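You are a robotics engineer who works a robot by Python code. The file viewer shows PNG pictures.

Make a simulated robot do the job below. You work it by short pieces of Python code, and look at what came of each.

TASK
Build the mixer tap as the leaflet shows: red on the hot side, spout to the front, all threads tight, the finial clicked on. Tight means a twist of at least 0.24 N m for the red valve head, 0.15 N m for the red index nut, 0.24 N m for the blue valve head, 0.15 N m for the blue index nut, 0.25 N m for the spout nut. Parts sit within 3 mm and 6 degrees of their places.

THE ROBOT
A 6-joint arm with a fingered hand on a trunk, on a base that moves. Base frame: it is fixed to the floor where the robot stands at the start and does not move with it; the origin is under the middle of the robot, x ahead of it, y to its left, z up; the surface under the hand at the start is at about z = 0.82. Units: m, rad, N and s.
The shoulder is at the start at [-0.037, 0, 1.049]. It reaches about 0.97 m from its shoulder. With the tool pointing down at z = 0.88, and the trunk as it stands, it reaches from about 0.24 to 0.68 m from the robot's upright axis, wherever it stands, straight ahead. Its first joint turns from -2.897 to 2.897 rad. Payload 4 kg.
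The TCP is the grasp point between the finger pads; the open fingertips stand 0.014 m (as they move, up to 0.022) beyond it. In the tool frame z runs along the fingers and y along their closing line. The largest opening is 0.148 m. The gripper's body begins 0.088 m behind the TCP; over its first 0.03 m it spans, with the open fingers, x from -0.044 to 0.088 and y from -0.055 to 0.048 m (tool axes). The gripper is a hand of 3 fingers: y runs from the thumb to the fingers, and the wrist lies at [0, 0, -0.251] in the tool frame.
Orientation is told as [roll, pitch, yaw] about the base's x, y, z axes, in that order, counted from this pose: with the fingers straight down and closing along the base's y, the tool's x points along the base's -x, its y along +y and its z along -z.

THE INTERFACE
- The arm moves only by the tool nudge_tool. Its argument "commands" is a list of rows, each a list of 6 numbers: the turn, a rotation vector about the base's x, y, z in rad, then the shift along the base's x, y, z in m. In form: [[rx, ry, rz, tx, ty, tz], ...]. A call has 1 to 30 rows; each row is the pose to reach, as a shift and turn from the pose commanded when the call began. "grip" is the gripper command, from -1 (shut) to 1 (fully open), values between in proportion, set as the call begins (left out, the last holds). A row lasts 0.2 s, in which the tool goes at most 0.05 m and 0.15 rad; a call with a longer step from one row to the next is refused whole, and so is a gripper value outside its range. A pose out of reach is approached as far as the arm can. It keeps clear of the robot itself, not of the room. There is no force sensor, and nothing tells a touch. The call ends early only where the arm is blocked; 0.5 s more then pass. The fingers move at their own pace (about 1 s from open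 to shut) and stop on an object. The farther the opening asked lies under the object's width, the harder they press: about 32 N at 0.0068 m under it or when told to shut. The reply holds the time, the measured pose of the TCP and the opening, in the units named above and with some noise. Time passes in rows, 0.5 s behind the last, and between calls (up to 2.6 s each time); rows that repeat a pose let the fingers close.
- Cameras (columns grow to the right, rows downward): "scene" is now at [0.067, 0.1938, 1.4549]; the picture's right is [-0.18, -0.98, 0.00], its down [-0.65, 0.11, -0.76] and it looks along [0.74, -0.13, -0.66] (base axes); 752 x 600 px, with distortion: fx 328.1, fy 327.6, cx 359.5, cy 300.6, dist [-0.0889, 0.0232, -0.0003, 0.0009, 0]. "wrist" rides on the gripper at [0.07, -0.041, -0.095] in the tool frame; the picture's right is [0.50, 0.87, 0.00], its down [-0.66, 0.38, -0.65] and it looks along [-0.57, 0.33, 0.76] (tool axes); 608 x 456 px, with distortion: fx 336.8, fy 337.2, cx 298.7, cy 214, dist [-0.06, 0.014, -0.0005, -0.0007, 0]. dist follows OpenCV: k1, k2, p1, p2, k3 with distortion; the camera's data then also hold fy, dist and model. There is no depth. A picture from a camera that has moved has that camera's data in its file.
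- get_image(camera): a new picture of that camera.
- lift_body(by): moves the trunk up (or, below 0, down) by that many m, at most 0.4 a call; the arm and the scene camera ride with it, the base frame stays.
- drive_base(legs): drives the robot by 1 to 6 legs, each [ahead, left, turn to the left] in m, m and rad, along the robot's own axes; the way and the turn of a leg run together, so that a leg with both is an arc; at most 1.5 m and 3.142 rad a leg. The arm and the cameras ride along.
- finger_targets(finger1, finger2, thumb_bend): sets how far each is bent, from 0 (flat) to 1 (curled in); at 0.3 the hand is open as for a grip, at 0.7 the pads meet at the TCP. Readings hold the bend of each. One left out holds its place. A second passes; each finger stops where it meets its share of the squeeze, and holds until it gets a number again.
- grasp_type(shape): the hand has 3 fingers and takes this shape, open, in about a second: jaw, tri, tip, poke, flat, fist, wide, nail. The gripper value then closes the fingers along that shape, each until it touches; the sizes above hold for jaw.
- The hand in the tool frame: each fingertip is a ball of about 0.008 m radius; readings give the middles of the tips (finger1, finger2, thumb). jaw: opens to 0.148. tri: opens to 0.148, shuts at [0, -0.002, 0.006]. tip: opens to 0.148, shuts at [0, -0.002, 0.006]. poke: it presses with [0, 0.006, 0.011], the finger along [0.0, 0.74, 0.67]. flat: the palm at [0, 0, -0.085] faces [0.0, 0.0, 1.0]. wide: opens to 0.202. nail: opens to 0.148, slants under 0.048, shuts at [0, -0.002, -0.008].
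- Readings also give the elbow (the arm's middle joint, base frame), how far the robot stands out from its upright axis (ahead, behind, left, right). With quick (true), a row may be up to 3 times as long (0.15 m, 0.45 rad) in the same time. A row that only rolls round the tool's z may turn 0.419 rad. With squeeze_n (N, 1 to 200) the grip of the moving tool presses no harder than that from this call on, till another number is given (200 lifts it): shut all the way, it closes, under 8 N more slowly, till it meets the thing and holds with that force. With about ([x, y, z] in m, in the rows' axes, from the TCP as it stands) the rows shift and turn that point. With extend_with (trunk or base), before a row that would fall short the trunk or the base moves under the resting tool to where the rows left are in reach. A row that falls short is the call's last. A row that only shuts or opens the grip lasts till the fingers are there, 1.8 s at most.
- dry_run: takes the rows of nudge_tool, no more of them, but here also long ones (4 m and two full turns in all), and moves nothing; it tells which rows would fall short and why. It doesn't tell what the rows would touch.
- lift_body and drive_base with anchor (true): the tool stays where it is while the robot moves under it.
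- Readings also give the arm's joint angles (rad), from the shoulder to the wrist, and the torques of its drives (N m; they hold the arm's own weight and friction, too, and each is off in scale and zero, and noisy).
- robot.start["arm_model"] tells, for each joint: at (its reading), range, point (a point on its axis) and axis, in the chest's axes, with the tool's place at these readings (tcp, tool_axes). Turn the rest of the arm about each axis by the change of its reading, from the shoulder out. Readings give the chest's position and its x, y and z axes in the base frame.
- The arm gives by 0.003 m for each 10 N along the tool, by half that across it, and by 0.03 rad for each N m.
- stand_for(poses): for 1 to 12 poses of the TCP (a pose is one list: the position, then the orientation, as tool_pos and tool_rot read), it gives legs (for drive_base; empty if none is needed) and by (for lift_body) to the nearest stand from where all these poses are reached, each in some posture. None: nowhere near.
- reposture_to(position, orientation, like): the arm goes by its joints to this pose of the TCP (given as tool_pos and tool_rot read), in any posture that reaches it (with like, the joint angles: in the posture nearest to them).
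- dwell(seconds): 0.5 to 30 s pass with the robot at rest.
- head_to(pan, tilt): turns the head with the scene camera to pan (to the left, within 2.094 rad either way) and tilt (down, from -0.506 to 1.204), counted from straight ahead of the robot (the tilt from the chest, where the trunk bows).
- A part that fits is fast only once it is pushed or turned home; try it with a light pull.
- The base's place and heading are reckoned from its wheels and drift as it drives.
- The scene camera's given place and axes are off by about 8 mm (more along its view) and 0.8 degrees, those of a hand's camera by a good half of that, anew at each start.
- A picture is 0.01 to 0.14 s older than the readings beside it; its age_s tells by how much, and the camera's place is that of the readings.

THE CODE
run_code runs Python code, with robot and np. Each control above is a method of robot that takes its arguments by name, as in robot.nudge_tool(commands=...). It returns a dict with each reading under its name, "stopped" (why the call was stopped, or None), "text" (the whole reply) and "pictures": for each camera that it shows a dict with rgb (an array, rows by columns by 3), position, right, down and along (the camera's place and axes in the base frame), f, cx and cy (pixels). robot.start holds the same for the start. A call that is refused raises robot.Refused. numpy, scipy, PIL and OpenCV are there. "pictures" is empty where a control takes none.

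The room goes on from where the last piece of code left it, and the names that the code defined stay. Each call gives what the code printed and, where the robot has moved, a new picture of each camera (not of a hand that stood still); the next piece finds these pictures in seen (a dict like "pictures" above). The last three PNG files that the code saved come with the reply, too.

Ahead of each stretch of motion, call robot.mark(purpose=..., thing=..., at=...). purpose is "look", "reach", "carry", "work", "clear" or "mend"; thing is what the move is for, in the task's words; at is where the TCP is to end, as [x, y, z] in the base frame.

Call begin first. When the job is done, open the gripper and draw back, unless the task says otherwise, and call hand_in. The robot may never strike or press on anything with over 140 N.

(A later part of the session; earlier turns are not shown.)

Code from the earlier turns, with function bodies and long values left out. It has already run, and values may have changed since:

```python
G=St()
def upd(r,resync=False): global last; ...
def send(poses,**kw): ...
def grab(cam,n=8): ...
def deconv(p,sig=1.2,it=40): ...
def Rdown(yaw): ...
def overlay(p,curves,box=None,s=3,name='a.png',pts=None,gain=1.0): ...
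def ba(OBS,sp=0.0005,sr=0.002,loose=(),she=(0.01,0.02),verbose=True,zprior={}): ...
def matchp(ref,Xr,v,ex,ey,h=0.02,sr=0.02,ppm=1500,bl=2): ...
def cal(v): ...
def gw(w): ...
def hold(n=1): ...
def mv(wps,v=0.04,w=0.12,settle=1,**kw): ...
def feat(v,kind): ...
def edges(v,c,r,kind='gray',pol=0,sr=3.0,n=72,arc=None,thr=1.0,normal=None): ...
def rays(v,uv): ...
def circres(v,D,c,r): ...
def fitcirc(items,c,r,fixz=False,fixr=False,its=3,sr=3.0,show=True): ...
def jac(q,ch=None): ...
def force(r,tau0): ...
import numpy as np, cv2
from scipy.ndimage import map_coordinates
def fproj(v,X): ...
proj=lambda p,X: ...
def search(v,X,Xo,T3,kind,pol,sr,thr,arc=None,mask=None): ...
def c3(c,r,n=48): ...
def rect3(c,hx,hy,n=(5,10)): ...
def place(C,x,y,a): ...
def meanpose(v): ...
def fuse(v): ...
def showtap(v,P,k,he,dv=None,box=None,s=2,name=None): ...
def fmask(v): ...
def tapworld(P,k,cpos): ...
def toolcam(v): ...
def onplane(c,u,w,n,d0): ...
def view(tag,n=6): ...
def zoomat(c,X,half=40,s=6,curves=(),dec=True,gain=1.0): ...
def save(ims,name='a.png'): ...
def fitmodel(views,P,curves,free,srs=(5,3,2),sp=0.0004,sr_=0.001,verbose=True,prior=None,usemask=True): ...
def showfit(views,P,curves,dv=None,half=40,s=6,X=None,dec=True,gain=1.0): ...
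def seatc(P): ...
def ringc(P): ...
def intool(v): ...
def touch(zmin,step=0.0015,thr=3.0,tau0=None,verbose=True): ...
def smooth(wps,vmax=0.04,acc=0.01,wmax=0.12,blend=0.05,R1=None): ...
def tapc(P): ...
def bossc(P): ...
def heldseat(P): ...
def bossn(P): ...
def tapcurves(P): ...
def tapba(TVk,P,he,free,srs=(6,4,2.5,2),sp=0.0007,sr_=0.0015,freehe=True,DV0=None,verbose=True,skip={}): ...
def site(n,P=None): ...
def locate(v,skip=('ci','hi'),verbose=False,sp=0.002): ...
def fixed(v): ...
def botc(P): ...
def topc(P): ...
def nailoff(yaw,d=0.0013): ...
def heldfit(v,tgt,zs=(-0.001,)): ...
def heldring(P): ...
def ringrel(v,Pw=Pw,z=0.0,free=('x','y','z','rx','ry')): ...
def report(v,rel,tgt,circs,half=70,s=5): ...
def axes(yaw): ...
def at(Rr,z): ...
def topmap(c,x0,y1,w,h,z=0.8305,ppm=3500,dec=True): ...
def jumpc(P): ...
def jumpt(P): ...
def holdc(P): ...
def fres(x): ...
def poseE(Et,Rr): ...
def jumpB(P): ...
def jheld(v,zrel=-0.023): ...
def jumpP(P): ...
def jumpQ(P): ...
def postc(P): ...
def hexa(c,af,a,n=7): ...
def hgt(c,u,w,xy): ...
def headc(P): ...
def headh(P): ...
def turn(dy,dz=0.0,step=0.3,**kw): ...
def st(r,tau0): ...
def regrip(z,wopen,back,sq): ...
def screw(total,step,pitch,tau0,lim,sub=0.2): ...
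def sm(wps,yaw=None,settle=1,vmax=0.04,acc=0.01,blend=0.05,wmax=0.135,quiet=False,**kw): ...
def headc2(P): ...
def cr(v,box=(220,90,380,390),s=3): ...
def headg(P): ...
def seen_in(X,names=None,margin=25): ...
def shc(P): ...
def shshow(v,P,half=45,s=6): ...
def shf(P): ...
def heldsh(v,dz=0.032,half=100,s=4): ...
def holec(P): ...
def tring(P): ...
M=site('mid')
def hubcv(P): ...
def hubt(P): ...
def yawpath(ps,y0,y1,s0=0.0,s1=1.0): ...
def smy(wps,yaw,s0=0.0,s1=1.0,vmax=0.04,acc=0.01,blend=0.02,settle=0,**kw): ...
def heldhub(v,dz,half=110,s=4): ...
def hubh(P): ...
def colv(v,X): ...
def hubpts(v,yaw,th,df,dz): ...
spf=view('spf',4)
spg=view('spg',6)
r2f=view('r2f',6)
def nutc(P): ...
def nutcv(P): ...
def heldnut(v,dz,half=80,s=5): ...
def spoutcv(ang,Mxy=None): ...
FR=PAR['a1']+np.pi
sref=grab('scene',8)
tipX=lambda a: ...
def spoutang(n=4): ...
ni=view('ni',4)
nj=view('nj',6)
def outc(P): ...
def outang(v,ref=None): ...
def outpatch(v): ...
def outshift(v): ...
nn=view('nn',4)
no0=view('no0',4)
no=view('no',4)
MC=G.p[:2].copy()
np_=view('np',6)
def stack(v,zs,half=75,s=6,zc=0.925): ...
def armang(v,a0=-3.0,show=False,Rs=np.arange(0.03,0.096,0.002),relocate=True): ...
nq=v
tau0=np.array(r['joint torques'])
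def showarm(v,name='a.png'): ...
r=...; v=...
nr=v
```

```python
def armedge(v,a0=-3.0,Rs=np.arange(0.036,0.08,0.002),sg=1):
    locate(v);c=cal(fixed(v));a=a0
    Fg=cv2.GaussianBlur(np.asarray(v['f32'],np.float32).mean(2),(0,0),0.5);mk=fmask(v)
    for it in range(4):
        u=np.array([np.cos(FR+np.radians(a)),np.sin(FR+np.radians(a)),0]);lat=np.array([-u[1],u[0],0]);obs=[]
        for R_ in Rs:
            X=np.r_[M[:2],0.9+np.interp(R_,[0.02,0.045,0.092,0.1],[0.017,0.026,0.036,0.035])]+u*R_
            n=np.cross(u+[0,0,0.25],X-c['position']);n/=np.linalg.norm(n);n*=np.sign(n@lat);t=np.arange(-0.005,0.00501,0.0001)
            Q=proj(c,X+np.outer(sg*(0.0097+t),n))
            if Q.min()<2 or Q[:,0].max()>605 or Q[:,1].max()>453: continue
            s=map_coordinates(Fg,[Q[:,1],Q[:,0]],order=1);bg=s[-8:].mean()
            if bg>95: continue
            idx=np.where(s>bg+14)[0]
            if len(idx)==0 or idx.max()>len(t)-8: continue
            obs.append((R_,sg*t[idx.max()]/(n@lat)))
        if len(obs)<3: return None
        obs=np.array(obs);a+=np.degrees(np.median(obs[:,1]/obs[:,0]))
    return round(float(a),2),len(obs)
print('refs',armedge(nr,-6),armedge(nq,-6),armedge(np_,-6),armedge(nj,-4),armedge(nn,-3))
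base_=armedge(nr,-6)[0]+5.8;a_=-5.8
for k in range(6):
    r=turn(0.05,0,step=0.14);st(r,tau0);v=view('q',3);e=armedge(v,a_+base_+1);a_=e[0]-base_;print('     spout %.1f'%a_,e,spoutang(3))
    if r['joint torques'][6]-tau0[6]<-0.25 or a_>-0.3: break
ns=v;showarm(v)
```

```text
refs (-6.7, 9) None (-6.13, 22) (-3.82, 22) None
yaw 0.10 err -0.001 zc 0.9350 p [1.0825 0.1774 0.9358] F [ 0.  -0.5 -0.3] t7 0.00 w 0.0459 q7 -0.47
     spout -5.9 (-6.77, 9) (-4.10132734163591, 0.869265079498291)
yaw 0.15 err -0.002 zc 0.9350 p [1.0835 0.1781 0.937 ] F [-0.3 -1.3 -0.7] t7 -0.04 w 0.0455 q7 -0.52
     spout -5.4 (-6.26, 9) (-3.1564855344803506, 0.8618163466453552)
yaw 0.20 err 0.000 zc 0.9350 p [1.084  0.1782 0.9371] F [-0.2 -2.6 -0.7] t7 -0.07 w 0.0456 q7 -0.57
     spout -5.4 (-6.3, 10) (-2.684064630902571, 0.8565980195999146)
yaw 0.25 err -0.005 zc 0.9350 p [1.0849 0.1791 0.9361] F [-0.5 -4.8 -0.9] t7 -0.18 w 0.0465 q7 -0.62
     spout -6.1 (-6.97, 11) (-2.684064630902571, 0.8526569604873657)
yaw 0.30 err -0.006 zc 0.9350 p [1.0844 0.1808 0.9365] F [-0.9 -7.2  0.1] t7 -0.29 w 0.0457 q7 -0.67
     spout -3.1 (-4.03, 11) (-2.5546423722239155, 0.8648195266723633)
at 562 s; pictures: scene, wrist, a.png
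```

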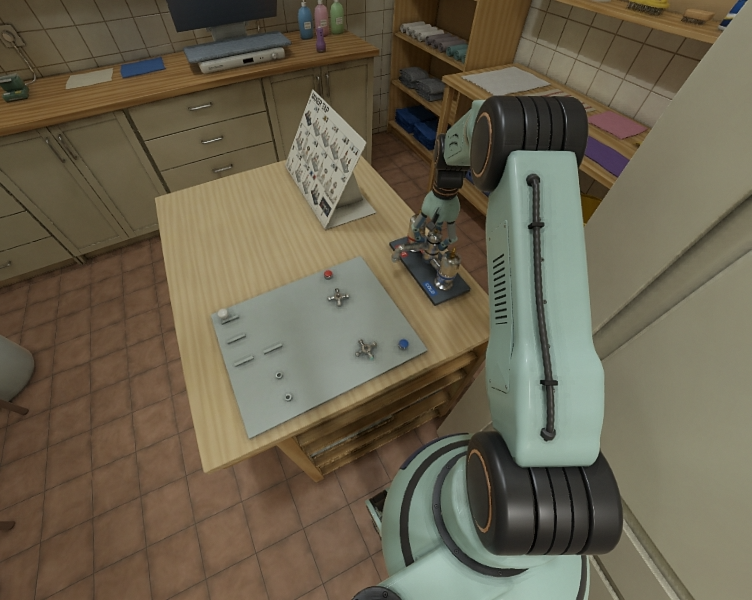

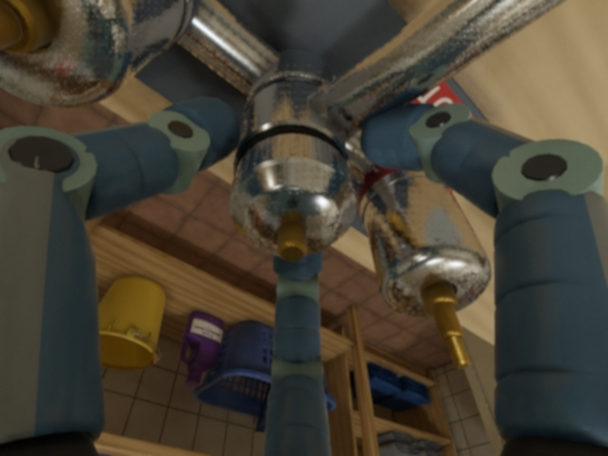

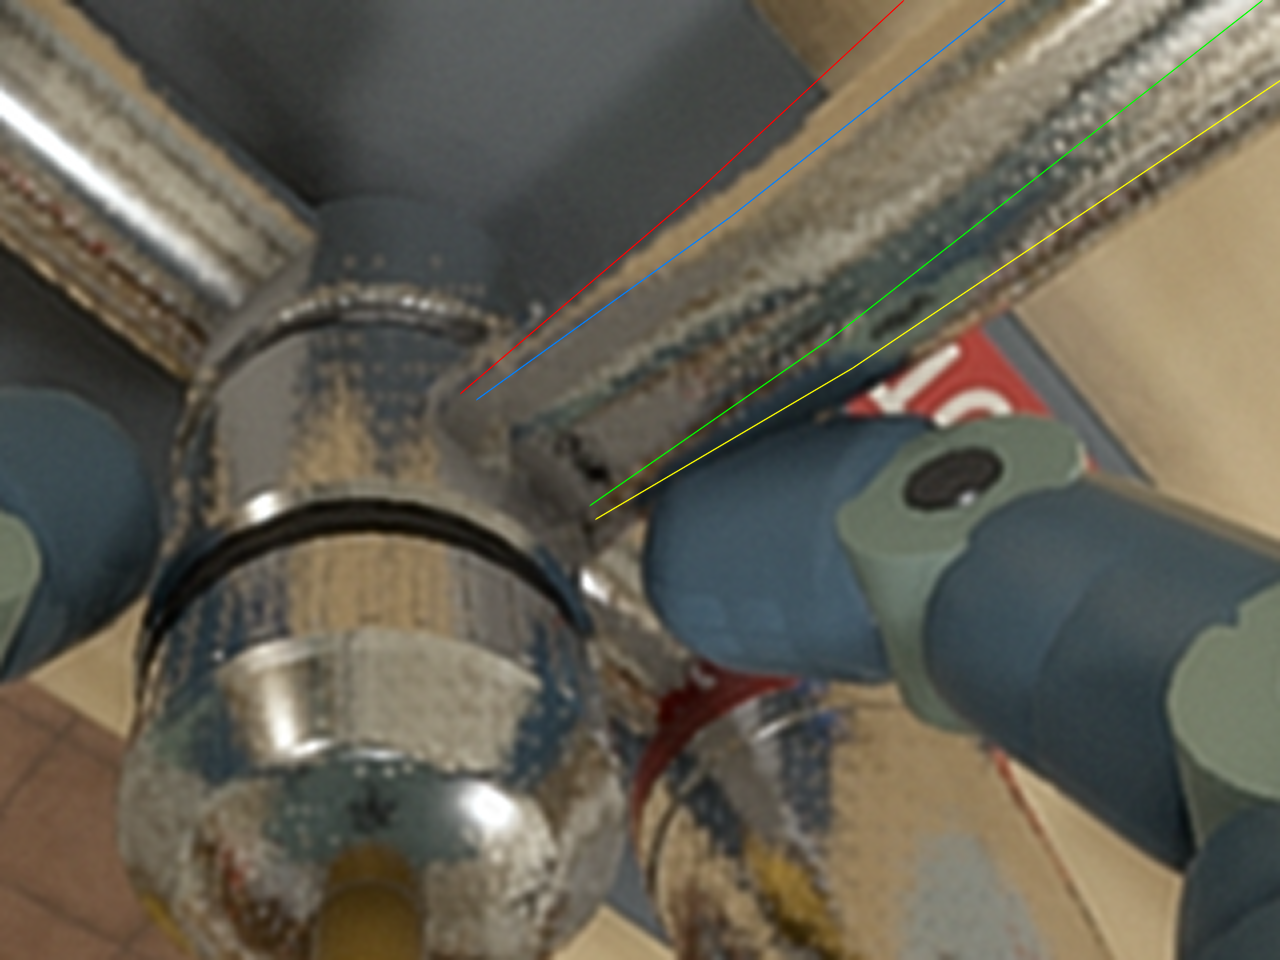

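```python
for k in range(3):
    v=view('q',4);print(armedge(v,-4),spoutang(6),v['pt'],v['P'])
r=robot.dwell(seconds=0.5);upd(r);st(r,tau0)
v=view('q',4);print(armedge(v,-4),spoutang(6))
s_=grab('scene',8)
save([overlay(p_s,[np.array([tipX(FR)])],(375,225,435,285),10,None) for p_s in(sref,s_)])
```

```text
(-4.14, 11) (-2.5546423722239155, 0.864048182964325) [1.0847 0.1811 0.9364] [1.0849 0.1811 0.9362]
(-4.16, 11) (-2.5546423722239155, 0.8638509511947632) [1.0847 0.1811 0.9364] [1.0849 0.1811 0.9362]
(-4.52, 11) (-2.5546423722239155, 0.8642691373825073) [1.0847 0.1811 0.9364] [1.0848 0.1814 0.9362]
yaw 0.30 err -0.008 zc 0.9350 p [1.0843 0.1809 0.9365] F [-0.5 -7.6  0. ] t7 -0.20 w 0.0457 q7 -0.67
(-3.86, 11) (-2.383143049774353, 0.8858342170715332)
at 563 s; pictures: scene, wrist, a.png
```

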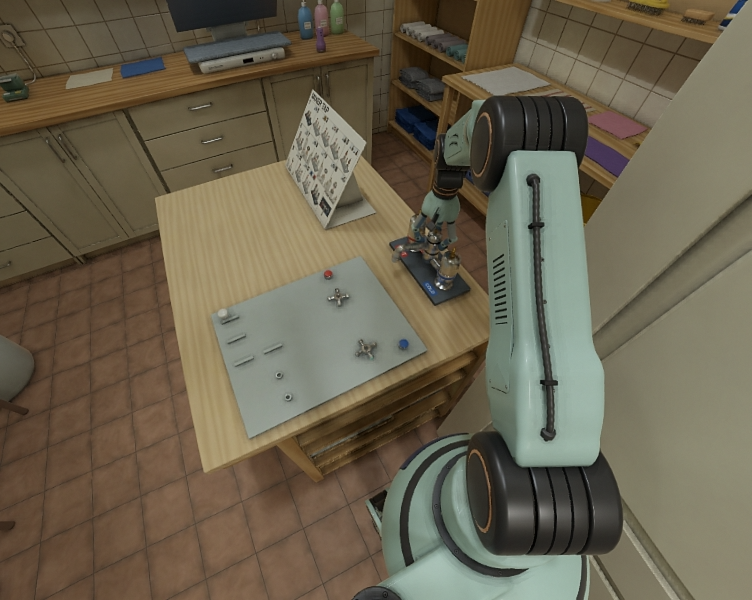

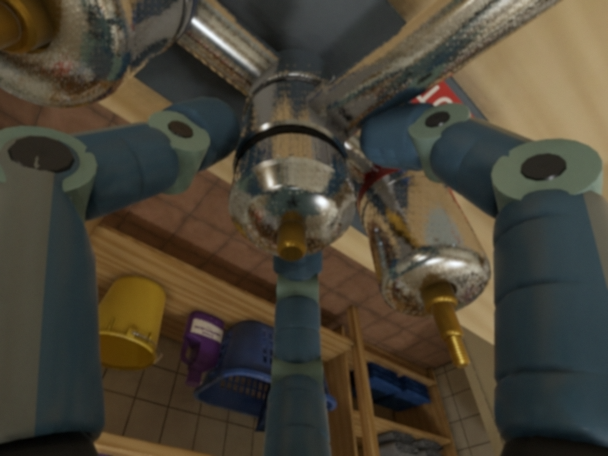

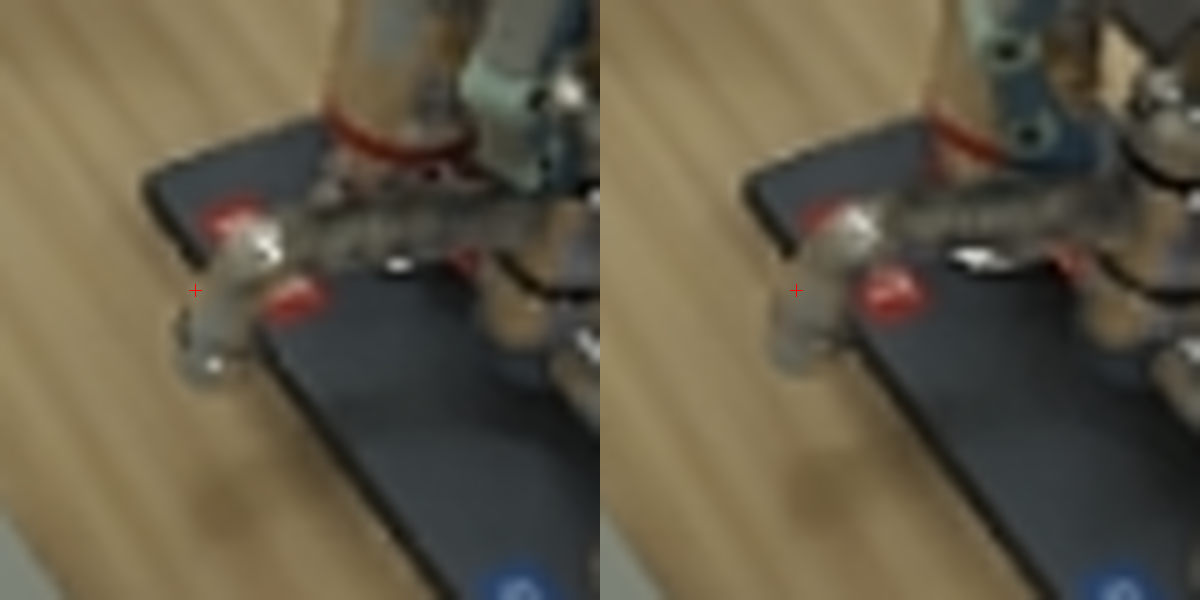

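```python
robot.mark(purpose='mend',thing='spout nut',at=[float(MC[0]),float(MC[1]),0.9525])
y0=G.yaw;seq=[(0.935,0.12),(0.940,0.0),(0.947,-0.13),(0.9525,-0.26)]
r=send([(np.r_[MC,z],Rdown(y)) for z,y in seq]);G.yaw=-0.26
v=view('q',3);print('unloaded',armedge(v,-5),armang(v,-5),spoutang(4))
r=turn(-1.45,0,step=0.41);tau0=np.array(r['joint torques']);tau0[6]=-0.04
r=send(hold(2),grip=-1,squeeze_n=28);st(r,tau0)
r=turn(1.6,0.0004,step=0.27);st(r,tau0)
robot.mark(purpose='mend',thing='spout',at=[float(MC[0]),float(MC[1]),0.934])
r=send(hold(2),grip=gw(0.046))
r=sm([[MC[0],MC[1],0.934]],vmax=0.006,acc=0.004,settle=0);tau0=np.array(r['joint torques']);tau0[6]=-0.04
v=view('q',3);print('loose',armedge(v,-5),armang(v,-5),spoutang(4))
for dy in(0.14,0.1,0.05):
    r=turn(dy,0,step=0.14);st(r,tau0);v=view('q',3);print('     spout',armedge(v,-3),spoutang(3))
    if r['joint torques'][6]-tau0[6]<-0.2: break
nt=v;showarm(v)
```

```text
unloaded None (np.float64(-4.76), 3, np.float64(0.034), np.float64(-0.2)) (-2.684064630902571, 0.8549548387527466)
yaw -1.71 err -0.003 zc 0.9525 p [1.0853 0.1785 0.9507] F [-2.8 -1.2  4.6] t7 -0.03 w 0.0318 q7 1.34
yaw -0.11 err -0.001 zc 0.9529 p [1.0826 0.1787 0.9521] F [1.3 0.1 5.9] t7 -0.13 w 0.0321 q7 -0.26
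5 p [1.0847 0.1784 0.9345] rpy [-0.001 -0.002 -0.111] w 0.0461 q [ 0.47  0.86  0.    1.31  0.04  0.92 -0.26] stop None t 572.5
loose (-2.54, 4) (np.float64(-2.31), 9, np.float64(0.05), np.float64(-0.3)) (0.1504607905641088, 0.9549270868301392)
yaw 0.03 err -0.001 zc 0.9340 p [1.0847 0.1783 0.9345] F [-0.1 -0.2  0.3] t7 0.04 w 0.0461 q7 -0.41
     spout (-2.79, 8) (0.1504607905641088, 0.9580264091491699)
yaw 0.13 err -0.001 zc 0.9340 p [1.0847 0.1785 0.9346] F [ 0.1 -0.7 -0.1] t7 0.02 w 0.0461 q7 -0.50
     spout (-2.16, 9) (-0.021038531885453574, 0.9579078555107117)
yaw 0.18 err -0.001 zc 0.9340 p [1.0833 0.1791 0.9358] F [ 0.  -1.4 -0.4] t7 -0.02 w 0.0464 q7 -0.55
     spout (-1.38, 9) (0.40930530792141917, 0.9261068105697632)
at 575 s; pictures: scene, wrist, a.png
```

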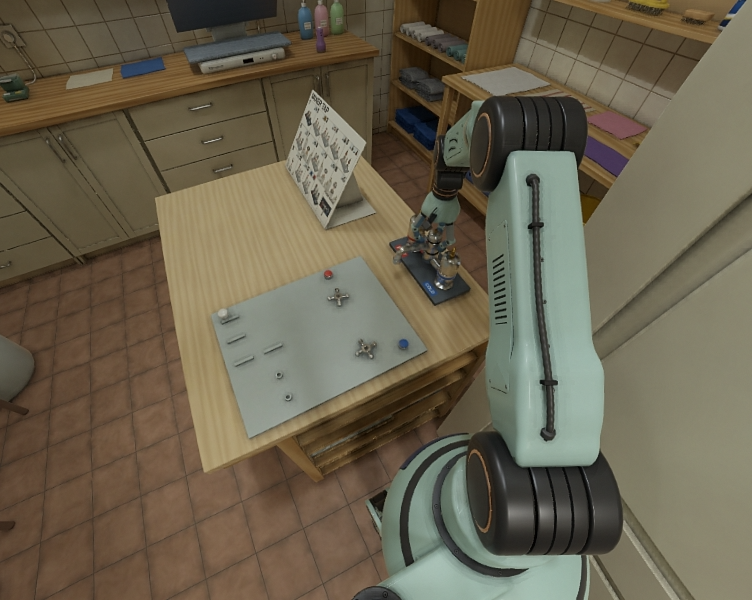

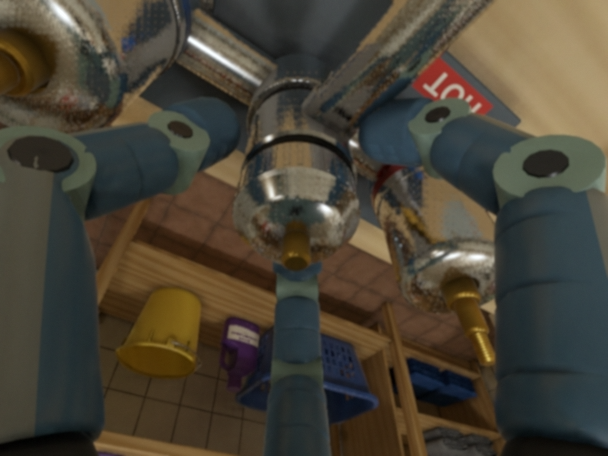

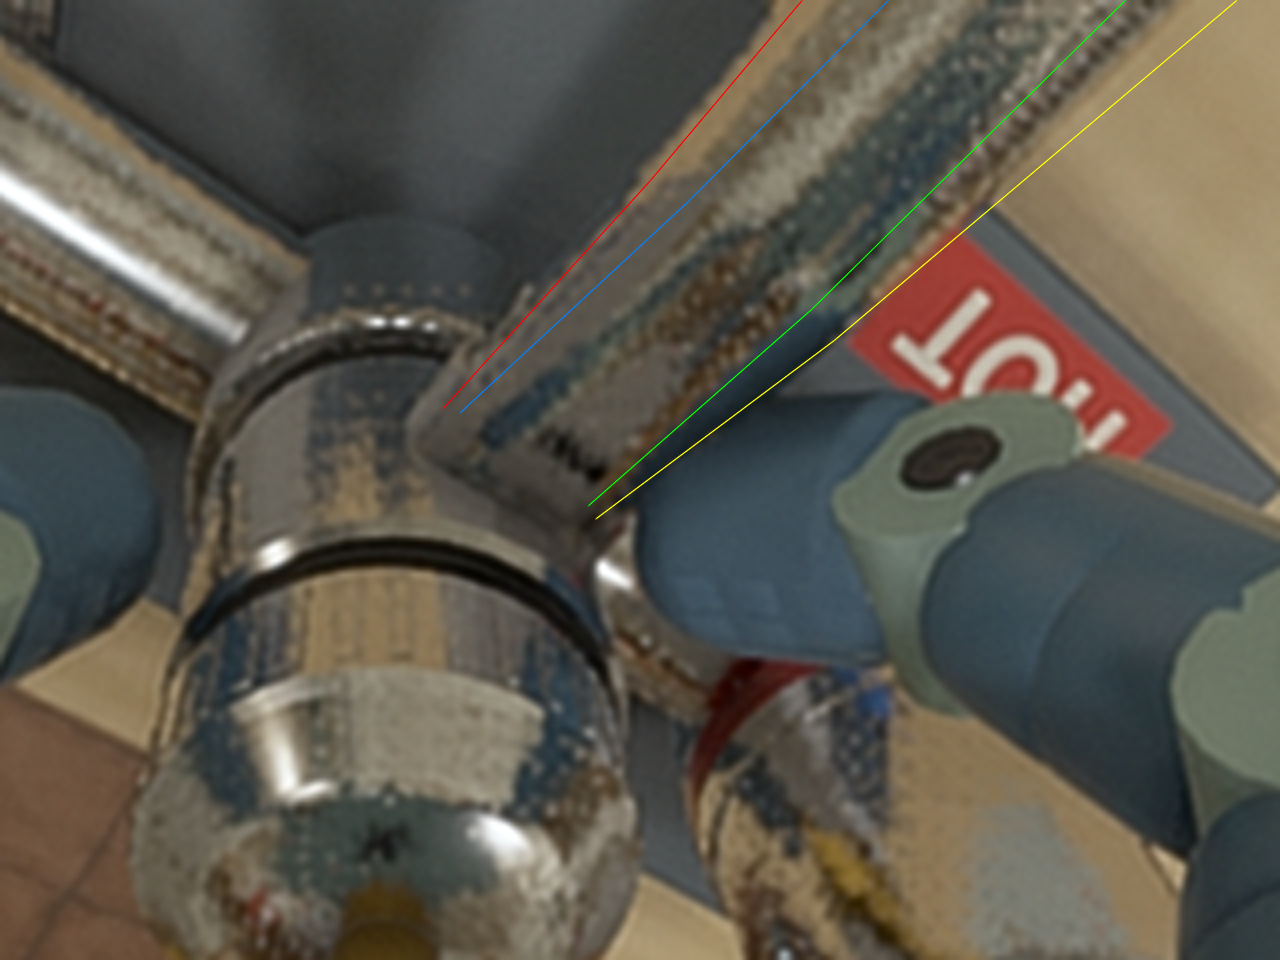

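```python
for k in range(6):
    r=turn(0.04,0,step=0.14);st(r,tau0);v=view('q',3);e=armedge(v,1);print('     spout',e,spoutang(3))
    if r['joint torques'][6]-tau0[6]<-0.22 or (e and e[0]>2.2): break
nu=v;showarm(v)
```

```text
yaw 0.22 err -0.001 zc 0.9340 p [1.0844 0.1796 0.9347] F [-0.1 -1.9 -0.1] t7 -0.09 w 0.0464 q7 -0.59
     spout (-0.16, 9) (1.0532255339487615, 0.8903341889381409)
yaw 0.26 err 0.000 zc 0.9340 p [1.0846 0.1791 0.935 ] F [ 0.5 -2.4 -1.1] t7 -0.09 w 0.0470 q7 -0.64
     spout (1.62, 9) (2.298988922232539, 0.8860360980033875)
yaw 0.30 err -0.009 zc 0.9340 p [1.0843 0.179  0.9346] F [ 0.4 -3.3 -1.5] t7 -0.09 w 0.0470 q7 -0.67
     spout (2.38, 9) (3.2017536656171917, 0.8795879483222961)
at 576 s; pictures: scene, wrist, a.png
```

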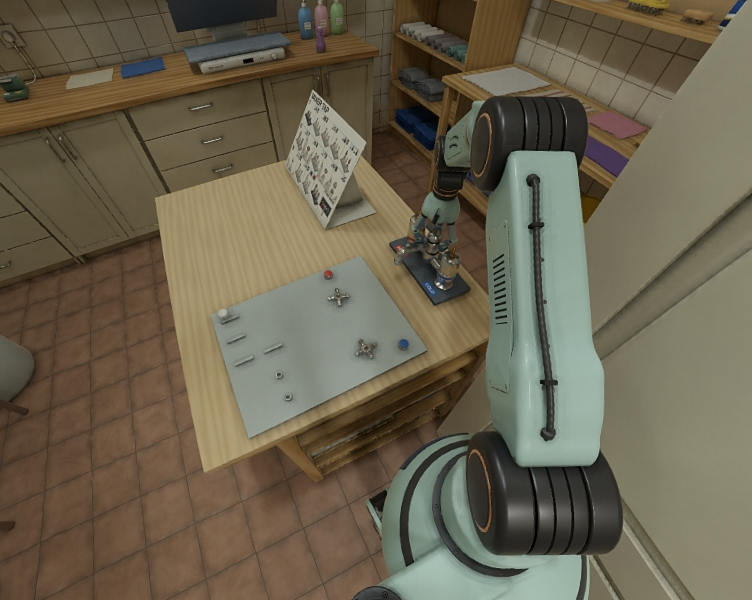

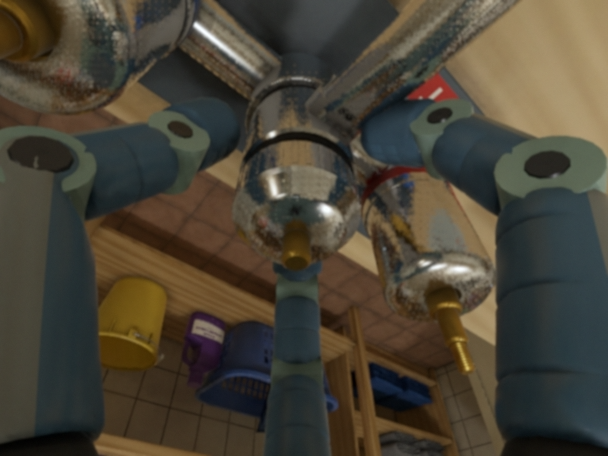

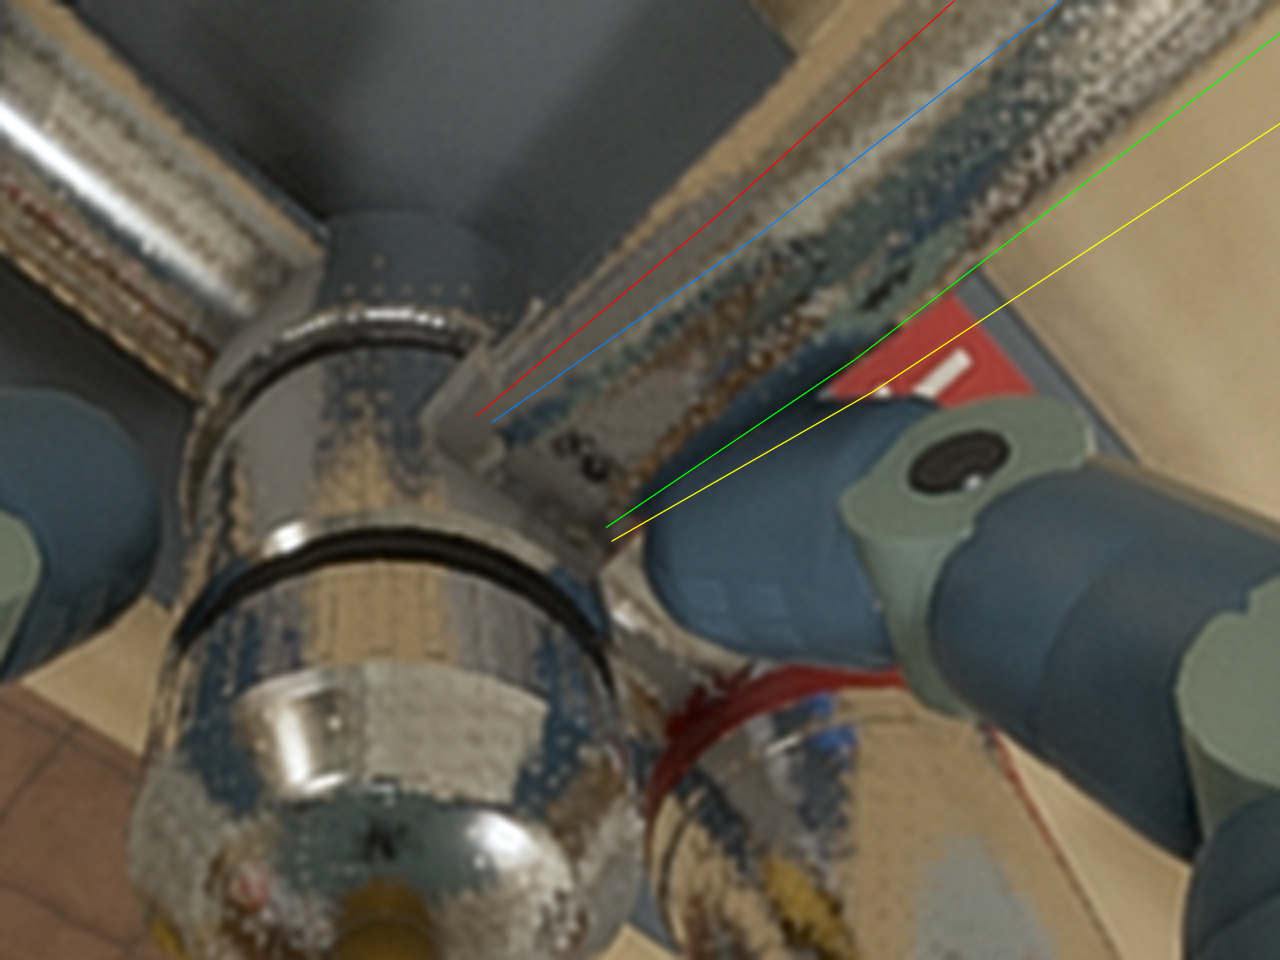

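```python
robot.mark(purpose='work',thing='spout nut',at=[float(MC[0]),float(MC[1]),0.9525])
seq=[(0.936,0.2),(0.943,0.17),(0.9525,0.2)]
r=send([(np.r_[MC,z],Rdown(y)) for z,y in seq]);G.yaw=0.2
v=view('q',3);print('unloaded',armedge(v,1),armang(v,1),spoutang(4))
r=turn(1.95,0,step=0.41);tau0=np.array(r['joint torques']);tau0[6]=-0.04
r=send(hold(2),grip=-1,squeeze_n=38);st(r,tau0)
r=turn(-1.9,-0.0006,step=0.32);st(r,tau0);v=view('q',2);print('     spout',armedge(v,0),spoutang(2))
for k in range(7):
    r=turn(-0.3 if k<2 else -0.17,-0.00008,step=0.3);st(r,tau0)
    if r['joint torques'][6]-tau0[6]>0.5: break
    v=view('q',2);print('     spout',armedge(v,0),armang(v,0),spoutang(2))
robot.mark(purpose='clear',thing='spout nut',at=[float(MC[0]),float(MC[1]),0.995])
r=turn(0.1,0,grip=gw(0.05));r=send(hold(1));print(r['width'])
nv=view('nv',4);print('released',armedge(nv,0),armang(nv,0),spoutang(4));showarm(nv)
```

```text
unloaded (0.28, 7) (np.float64(0.77), 5, np.float64(0.048), np.float64(-0.4)) (1.9980673411043213, 0.8882884383201599)
yaw 2.15 err -0.002 zc 0.9525 p [1.0846 0.1792 0.9526] F [-0.4 -0.5  6.7] t7 0.01 w 0.0320 q7 -2.53
yaw 0.25 err -0.005 zc 0.9519 p [1.0866 0.1788 0.9525] F [-3.2  1.6  6.2] t7 0.14 w 0.0328 q7 -0.62
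     spout (-2.56, 8) (-0.9658803390410134, 0.8845047950744629)
yaw -0.05 err 0.001 zc 0.9518 p [1.0868 0.1784 0.9524] F [-5.4  1.8  6.4] t7 0.24 w 0.0328 q7 -0.33
     spout (-3.07, 6) (np.float64(-2.94), 9, np.float64(0.046), np.float64(-0.15)) (-1.2247248563983237, 0.8904287219047546)
yaw -0.35 err 0.007 zc 0.9517 p [1.0864 0.1767 0.9503] F [-5.3  4.5  5.7] t7 0.36 w 0.0324 q7 -0.03
     spout None None (-2.6419875671316637, 0.858670711517334)
yaw -0.52 err 0.010 zc 0.9517 p [1.0864 0.1776 0.9518] F [-5.6  5.9  5.6] t7 0.47 w 0.0325 q7 0.14
     spout None None (-4.188672536543659, 0.8659226298332214)
yaw -0.69 err 0.013 zc 0.9516 p [1.0858 0.1747 0.9501] F [-6.  10.1  3.6] t7 0.70 w 0.0323 q7 0.30
0.0517
released None None (-4.272826664085473, 0.8626049160957336)
at 587 s; pictures: scene, wrist, a.png
```

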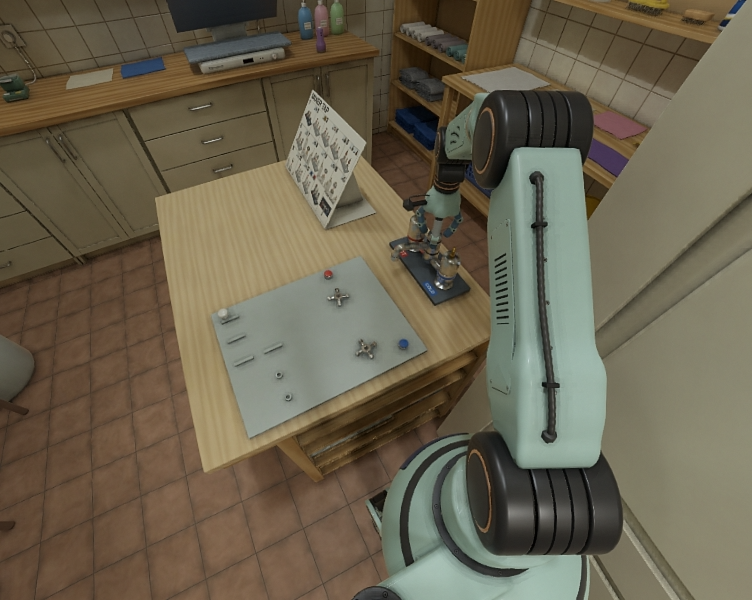

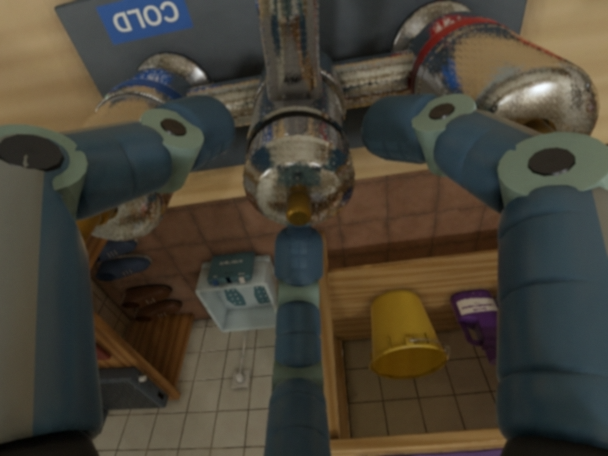

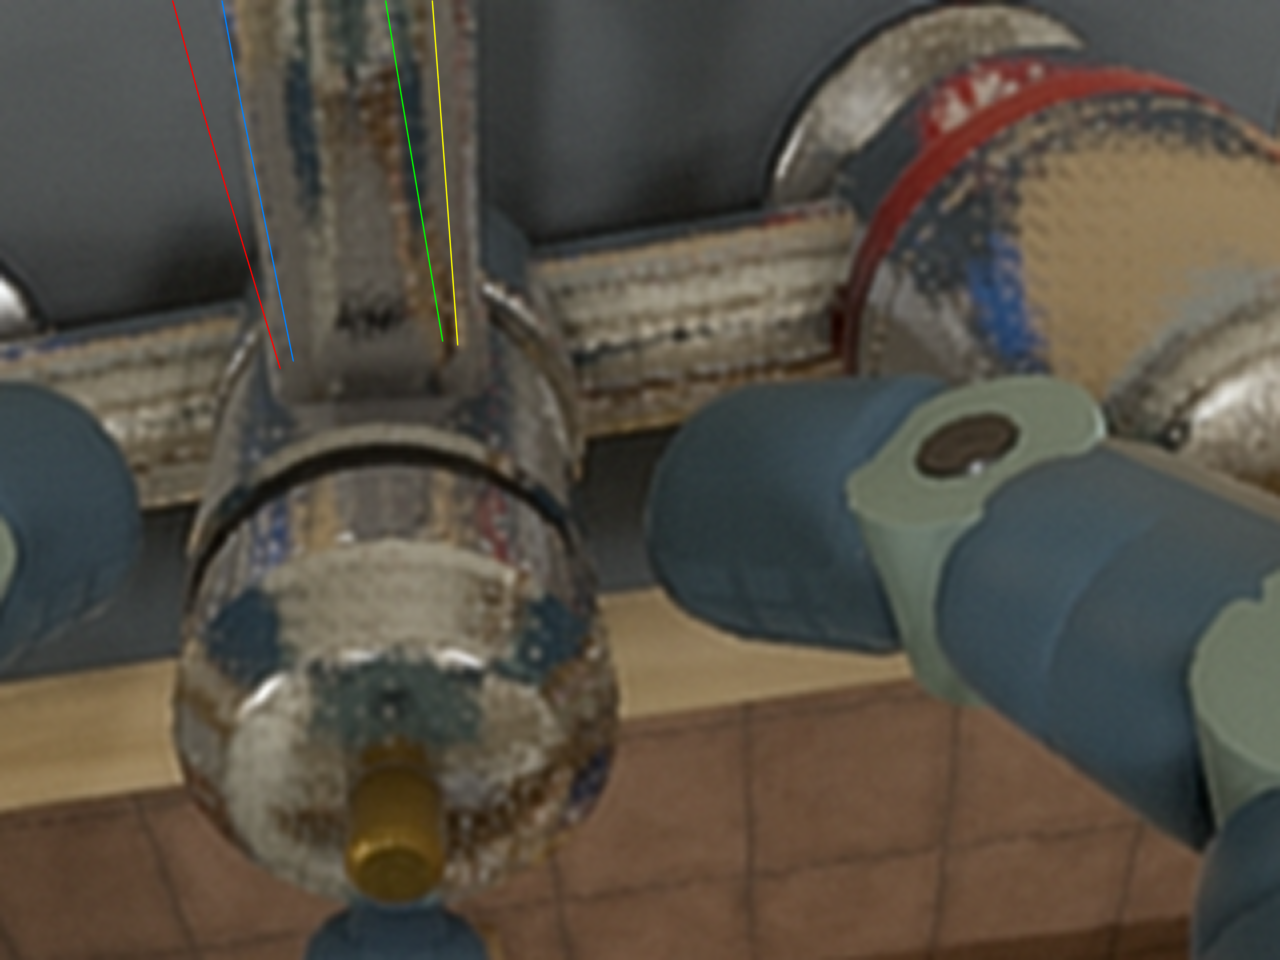

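```python
MC=MC+np.array([0.0006,-0.0004])
robot.mark(purpose='mend',thing='spout nut',at=[float(MC[0]),float(MC[1]),0.9515])
G.p=np.r_[MC,0.9512] if False else G.p
y0=G.yaw;n=5;r=send([(G.p+(np.r_[MC,0.9512]-G.p)*(i/n),Rdown(y0+(-2.62-y0)*i/n)) for i in range(1,n+1)],quick=True) if False else None
r=send([(np.r_[MC,0.9512],G.R)]) if False else None
def turnto(y1,p1,step=0.14):
    y0=G.yaw;p0=G.p.copy();r=send([(np.array(p1),Rdown(y0+np.sign(y1-y0)*0.1))]+[(np.array(p1),Rdown(y)) for y in np.linspace(y0+np.sign(y1-y0)*0.1,y1,int(np.ceil((abs(y1-y0)-0.1)/0.41))+1)[1:]]);G.yaw=y1;return r
r=turnto(-2.62,np.r_[MC,0.9512]);tau0=np.array(r['joint torques']);tau0[6]=-0.04
r=send(hold(2),grip=-1,squeeze_n=36);st(r,tau0)
r=turn(0.3,0,step=0.15);st(r,tau0)
r=turn(2.25,0.0006,step=0.28);st(r,tau0)
robot.mark(purpose='mend',thing='spout',at=[float(MC[0]),float(MC[1]),0.933])
r=send(hold(2),grip=gw(0.046))
r=sm([[MC[0]-0.0006,MC[1],0.933]],vmax=0.006,acc=0.004,settle=0);tau0=np.array(r['joint torques']);tau0[6]=-0.04
v=view('q',3);e=armedge(v,-3);print('loose',e,armang(v,-3),spoutang(4));a_=-3
for dy in(0.22,0.08,0.06,0.05,0.04,0.04,0.04):
    r=turn(dy,0,step=0.12);st(r,tau0);v=view('q',3);e=armedge(v,a_+1.5);a_=e[0] if e else a_+1.5;print('     spout',e,spoutang(3))
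    if r['joint torques'][6]-tau0[6]<-0.22 or a_>8: break
nw=v;showarm(v)
```

```text
yaw -2.62 err -0.002 zc 0.9512 p [1.0857 0.1784 0.9504] F [-0.3  0.   1.6] t7 0.00 w 0.0337 q7 2.24
yaw -2.32 err -0.008 zc 0.9512 p [1.0865 0.1788 0.9504] F [-3.5 -3.   2.9] t7 -0.40 w 0.0327 q7 1.95
yaw -0.07 err 0.005 zc 0.9518 p [1.0848 0.1786 0.9528] F [-1.2 -5.   2.5] t7 -0.04 w 0.0326 q7 -0.31
5 p [1.0854 0.1786 0.9346] rpy [-0.003 -0.001 -0.069] w 0.0470 q [ 0.47  0.86  0.    1.3   0.04  0.92 -0.3 ] stop None t 596.2
loose (-3.54, 8) (np.float64(-3.07), 6, np.float64(0.05), np.float64(-0.28)) (-0.9658803390410134, 0.8928146958351135)
yaw 0.15 err 0.002 zc 0.9330 p [1.0856 0.1788 0.9345] F [-0.3 -0.9  1.4] t7 -0.05 w 0.0470 q7 -0.53
     spout (-2.89, 9) (-0.6228816941418887, 0.9272205829620361)
yaw 0.23 err 0.001 zc 0.9330 p [1.0854 0.1789 0.9346] F [-0.2 -2.4  0.8] t7 -0.06 w 0.0469 q7 -0.60
     spout (1.42, 10) (0.5808046303709816, 0.8893890976905823)
yaw 0.29 err -0.006 zc 0.9330 p [1.0848 0.1799 0.9335] F [ 0.6 -2.9  0.5] t7 -0.06 w 0.0472 q7 -0.66
     spout (3.08, 9) (5.049360216157404, 0.8602455258369446)
yaw 0.34 err 0.000 zc 0.9330 p [1.0846 0.179  0.9339] F [ 0.4 -2.7  0.1] t7 -0.09 w 0.0466 q7 -0.72
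     spout (7.16, 9) (9.517915801943825, 0.8499894142150879)
yaw 0.38 err -0.008 zc 0.9330 p [1.0841 0.1782 0.9337] F [ 1.  -2.5  0.2] t7 -0.06 w 0.0468 q7 -0.75
     spout (13.8, 8) (16.91153307147061, 0.7699537873268127)
at 600 s; pictures: scene, wrist, a.png
```

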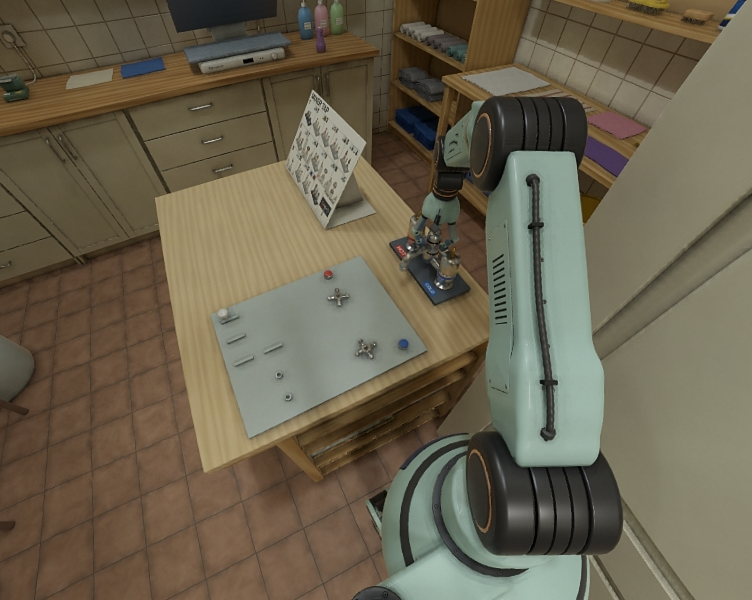

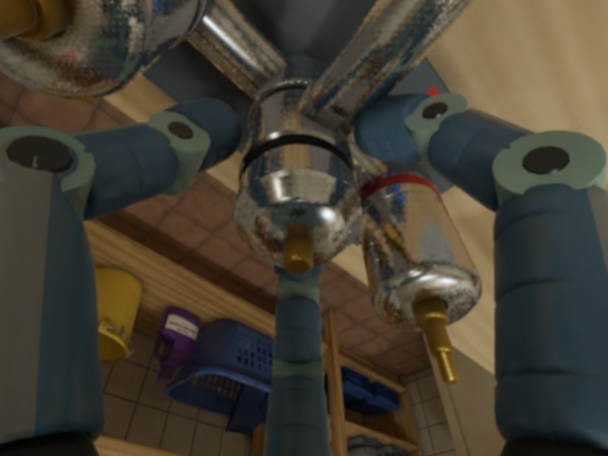

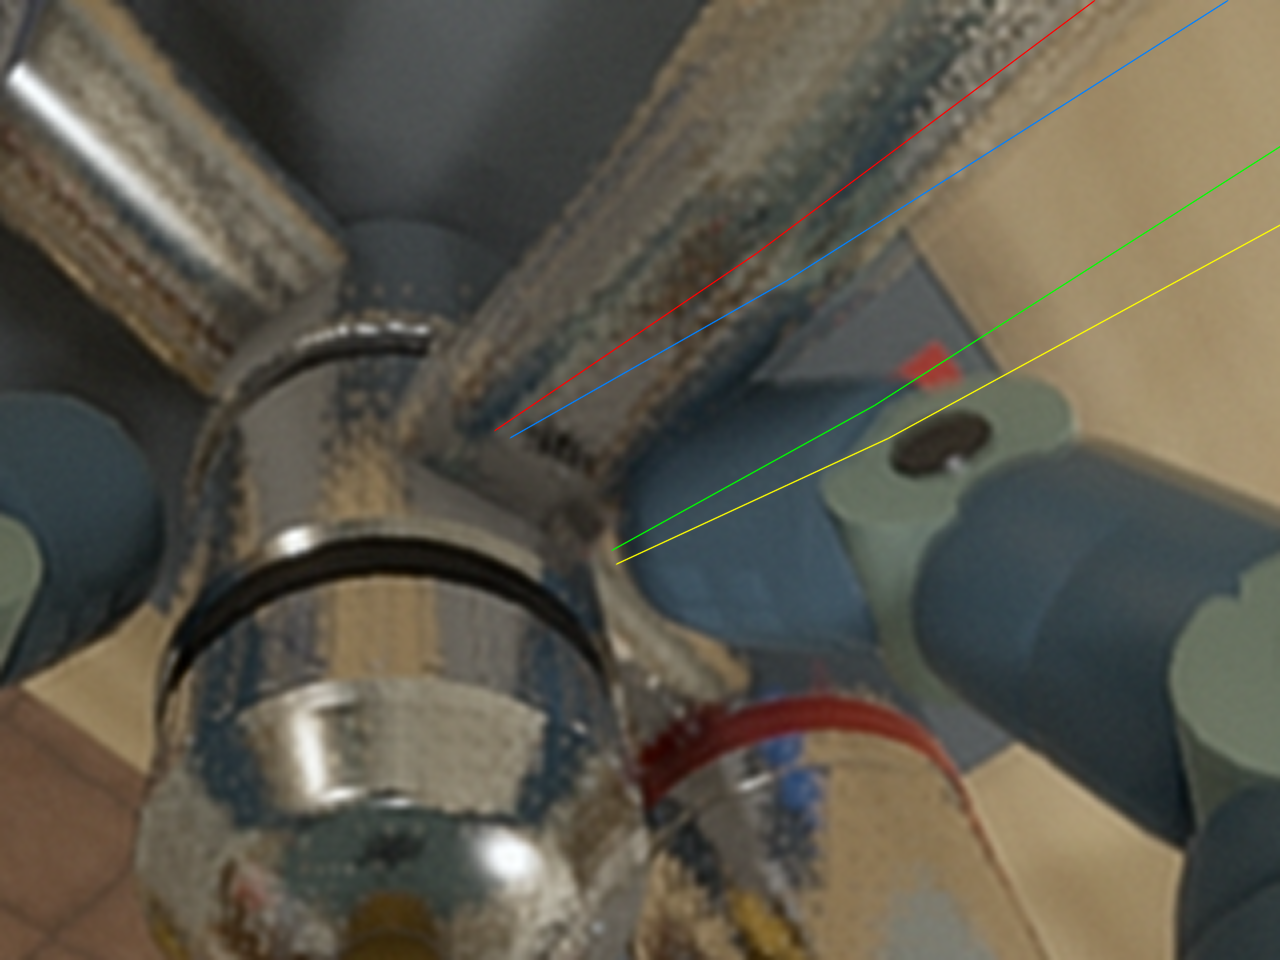

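```python
v=view('q',4);print(armedge(v,15),armang(v,16),spoutang(4),v['pt'],v['P'])
locate(v);save([overlay(deconv(cal(fixed(v)),1.1,20),spoutcv(FR+np.radians(15))+spoutcv(FR+np.radians(20)),(200,0,520,240),4,None,gain=1.2)])
```

```text
(14.49, 8) None (16.91153307147061, 0.7702977061271667) [1.0846 0.1789 0.9338] [1.0848 0.1788 0.934 ]
at 600 s; pictures: a.png
```

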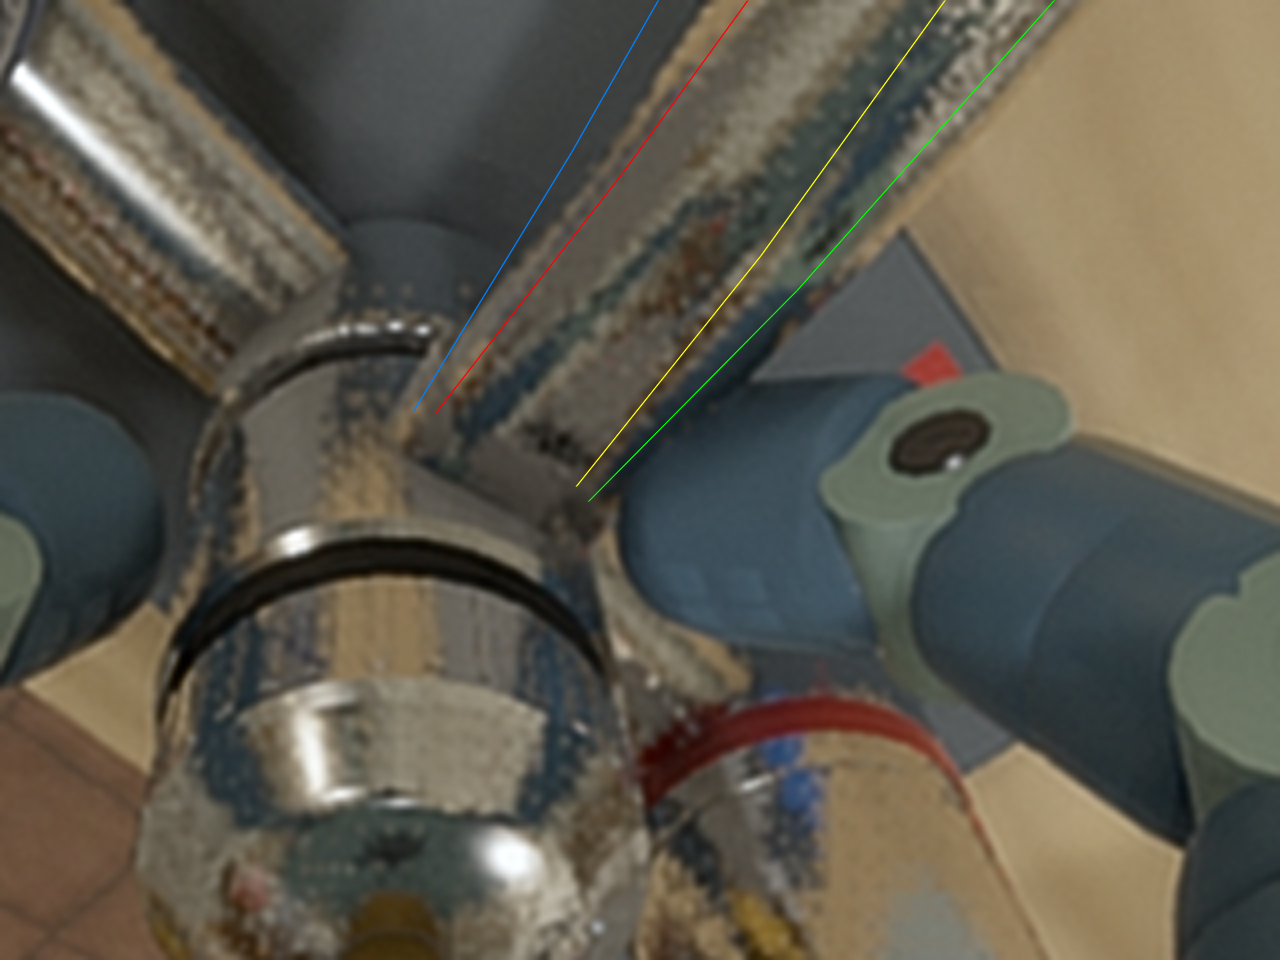

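```python
r=turn(-0.93,0,step=0.31);st(r,tau0);v=view('q',3);e=armedge(v,14,sg=-1);print('     spout',e,armedge(v,14),armang(v,14),spoutang(3));a_=15
for k in range(9):
    r=turn(-0.04,0,step=0.12);st(r,tau0);v=view('q',3);e=armang(v,a_-1);e2=armedge(v,a_-1,sg=-1);s_=spoutang(3);a_=e[0] if e else (e2[0] if e2 else s_[0]*0.87);print('     spout',e,e2,s_)
    if r['joint torques'][6]-tau0[6]>0.22 or a_<8.5: break
nx=v;locate(v);save([overlay(deconv(cal(fixed(v)),1.1,20),spoutcv(FR+np.radians(5))+spoutcv(FR+np.radians(10)),(80,0,400,240),4,None,gain=1.2)])
```

```text
yaw -0.55 err -0.003 zc 0.9330 p [1.0834 0.1789 0.9327] F [-0.3 -0.3  1.3] t7 -0.09 w 0.0466 q7 0.18
     spout (16.12, 8) (15.83, 9) None (16.481189231663738, 0.8246041536331177)
yaw -0.59 err 0.002 zc 0.9330 p [1.0835 0.179  0.9326] F [ 0.1 -0.1  0.6] t7 -0.08 w 0.0466 q7 0.22
     spout None (13.74, 8) (16.481189231663738, 0.813639760017395)
yaw -0.63 err 0.005 zc 0.9330 p [1.0853 0.1788 0.9329] F [-0.4 -0.1  1.4] t7 -0.02 w 0.0466 q7 0.25
     spout None (13.21, 7) (16.481189231663738, 0.8268834948539734)
yaw -0.67 err 0.002 zc 0.9330 p [1.0834 0.1787 0.9322] F [-0.8 -0.1  1.2] t7 -0.05 w 0.0466 q7 0.30
     spout (np.float64(13.07), 3, np.float64(0.052), np.float64(1.55)) (10.32, 8) (15.74992381072865, 0.8298444151878357)
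yaw -0.71 err 0.007 zc 0.9330 p [1.0861 0.1766 0.9323] F [-0.9  0.6  0.2] t7 0.06 w 0.0445 q7 0.33
     spout None (9.6, 7) (15.921423133178209, 0.8270176649093628)
yaw -0.75 err 0.003 zc 0.9330 p [1.0846 0.1781 0.9334] F [-1.5  1.4  0.7] t7 0.02 w 0.0467 q7 0.38
     spout None (7.33, 8) (15.148080648472211, 0.8258559703826904)
at 603 s; pictures: scene, wrist, a.png
```

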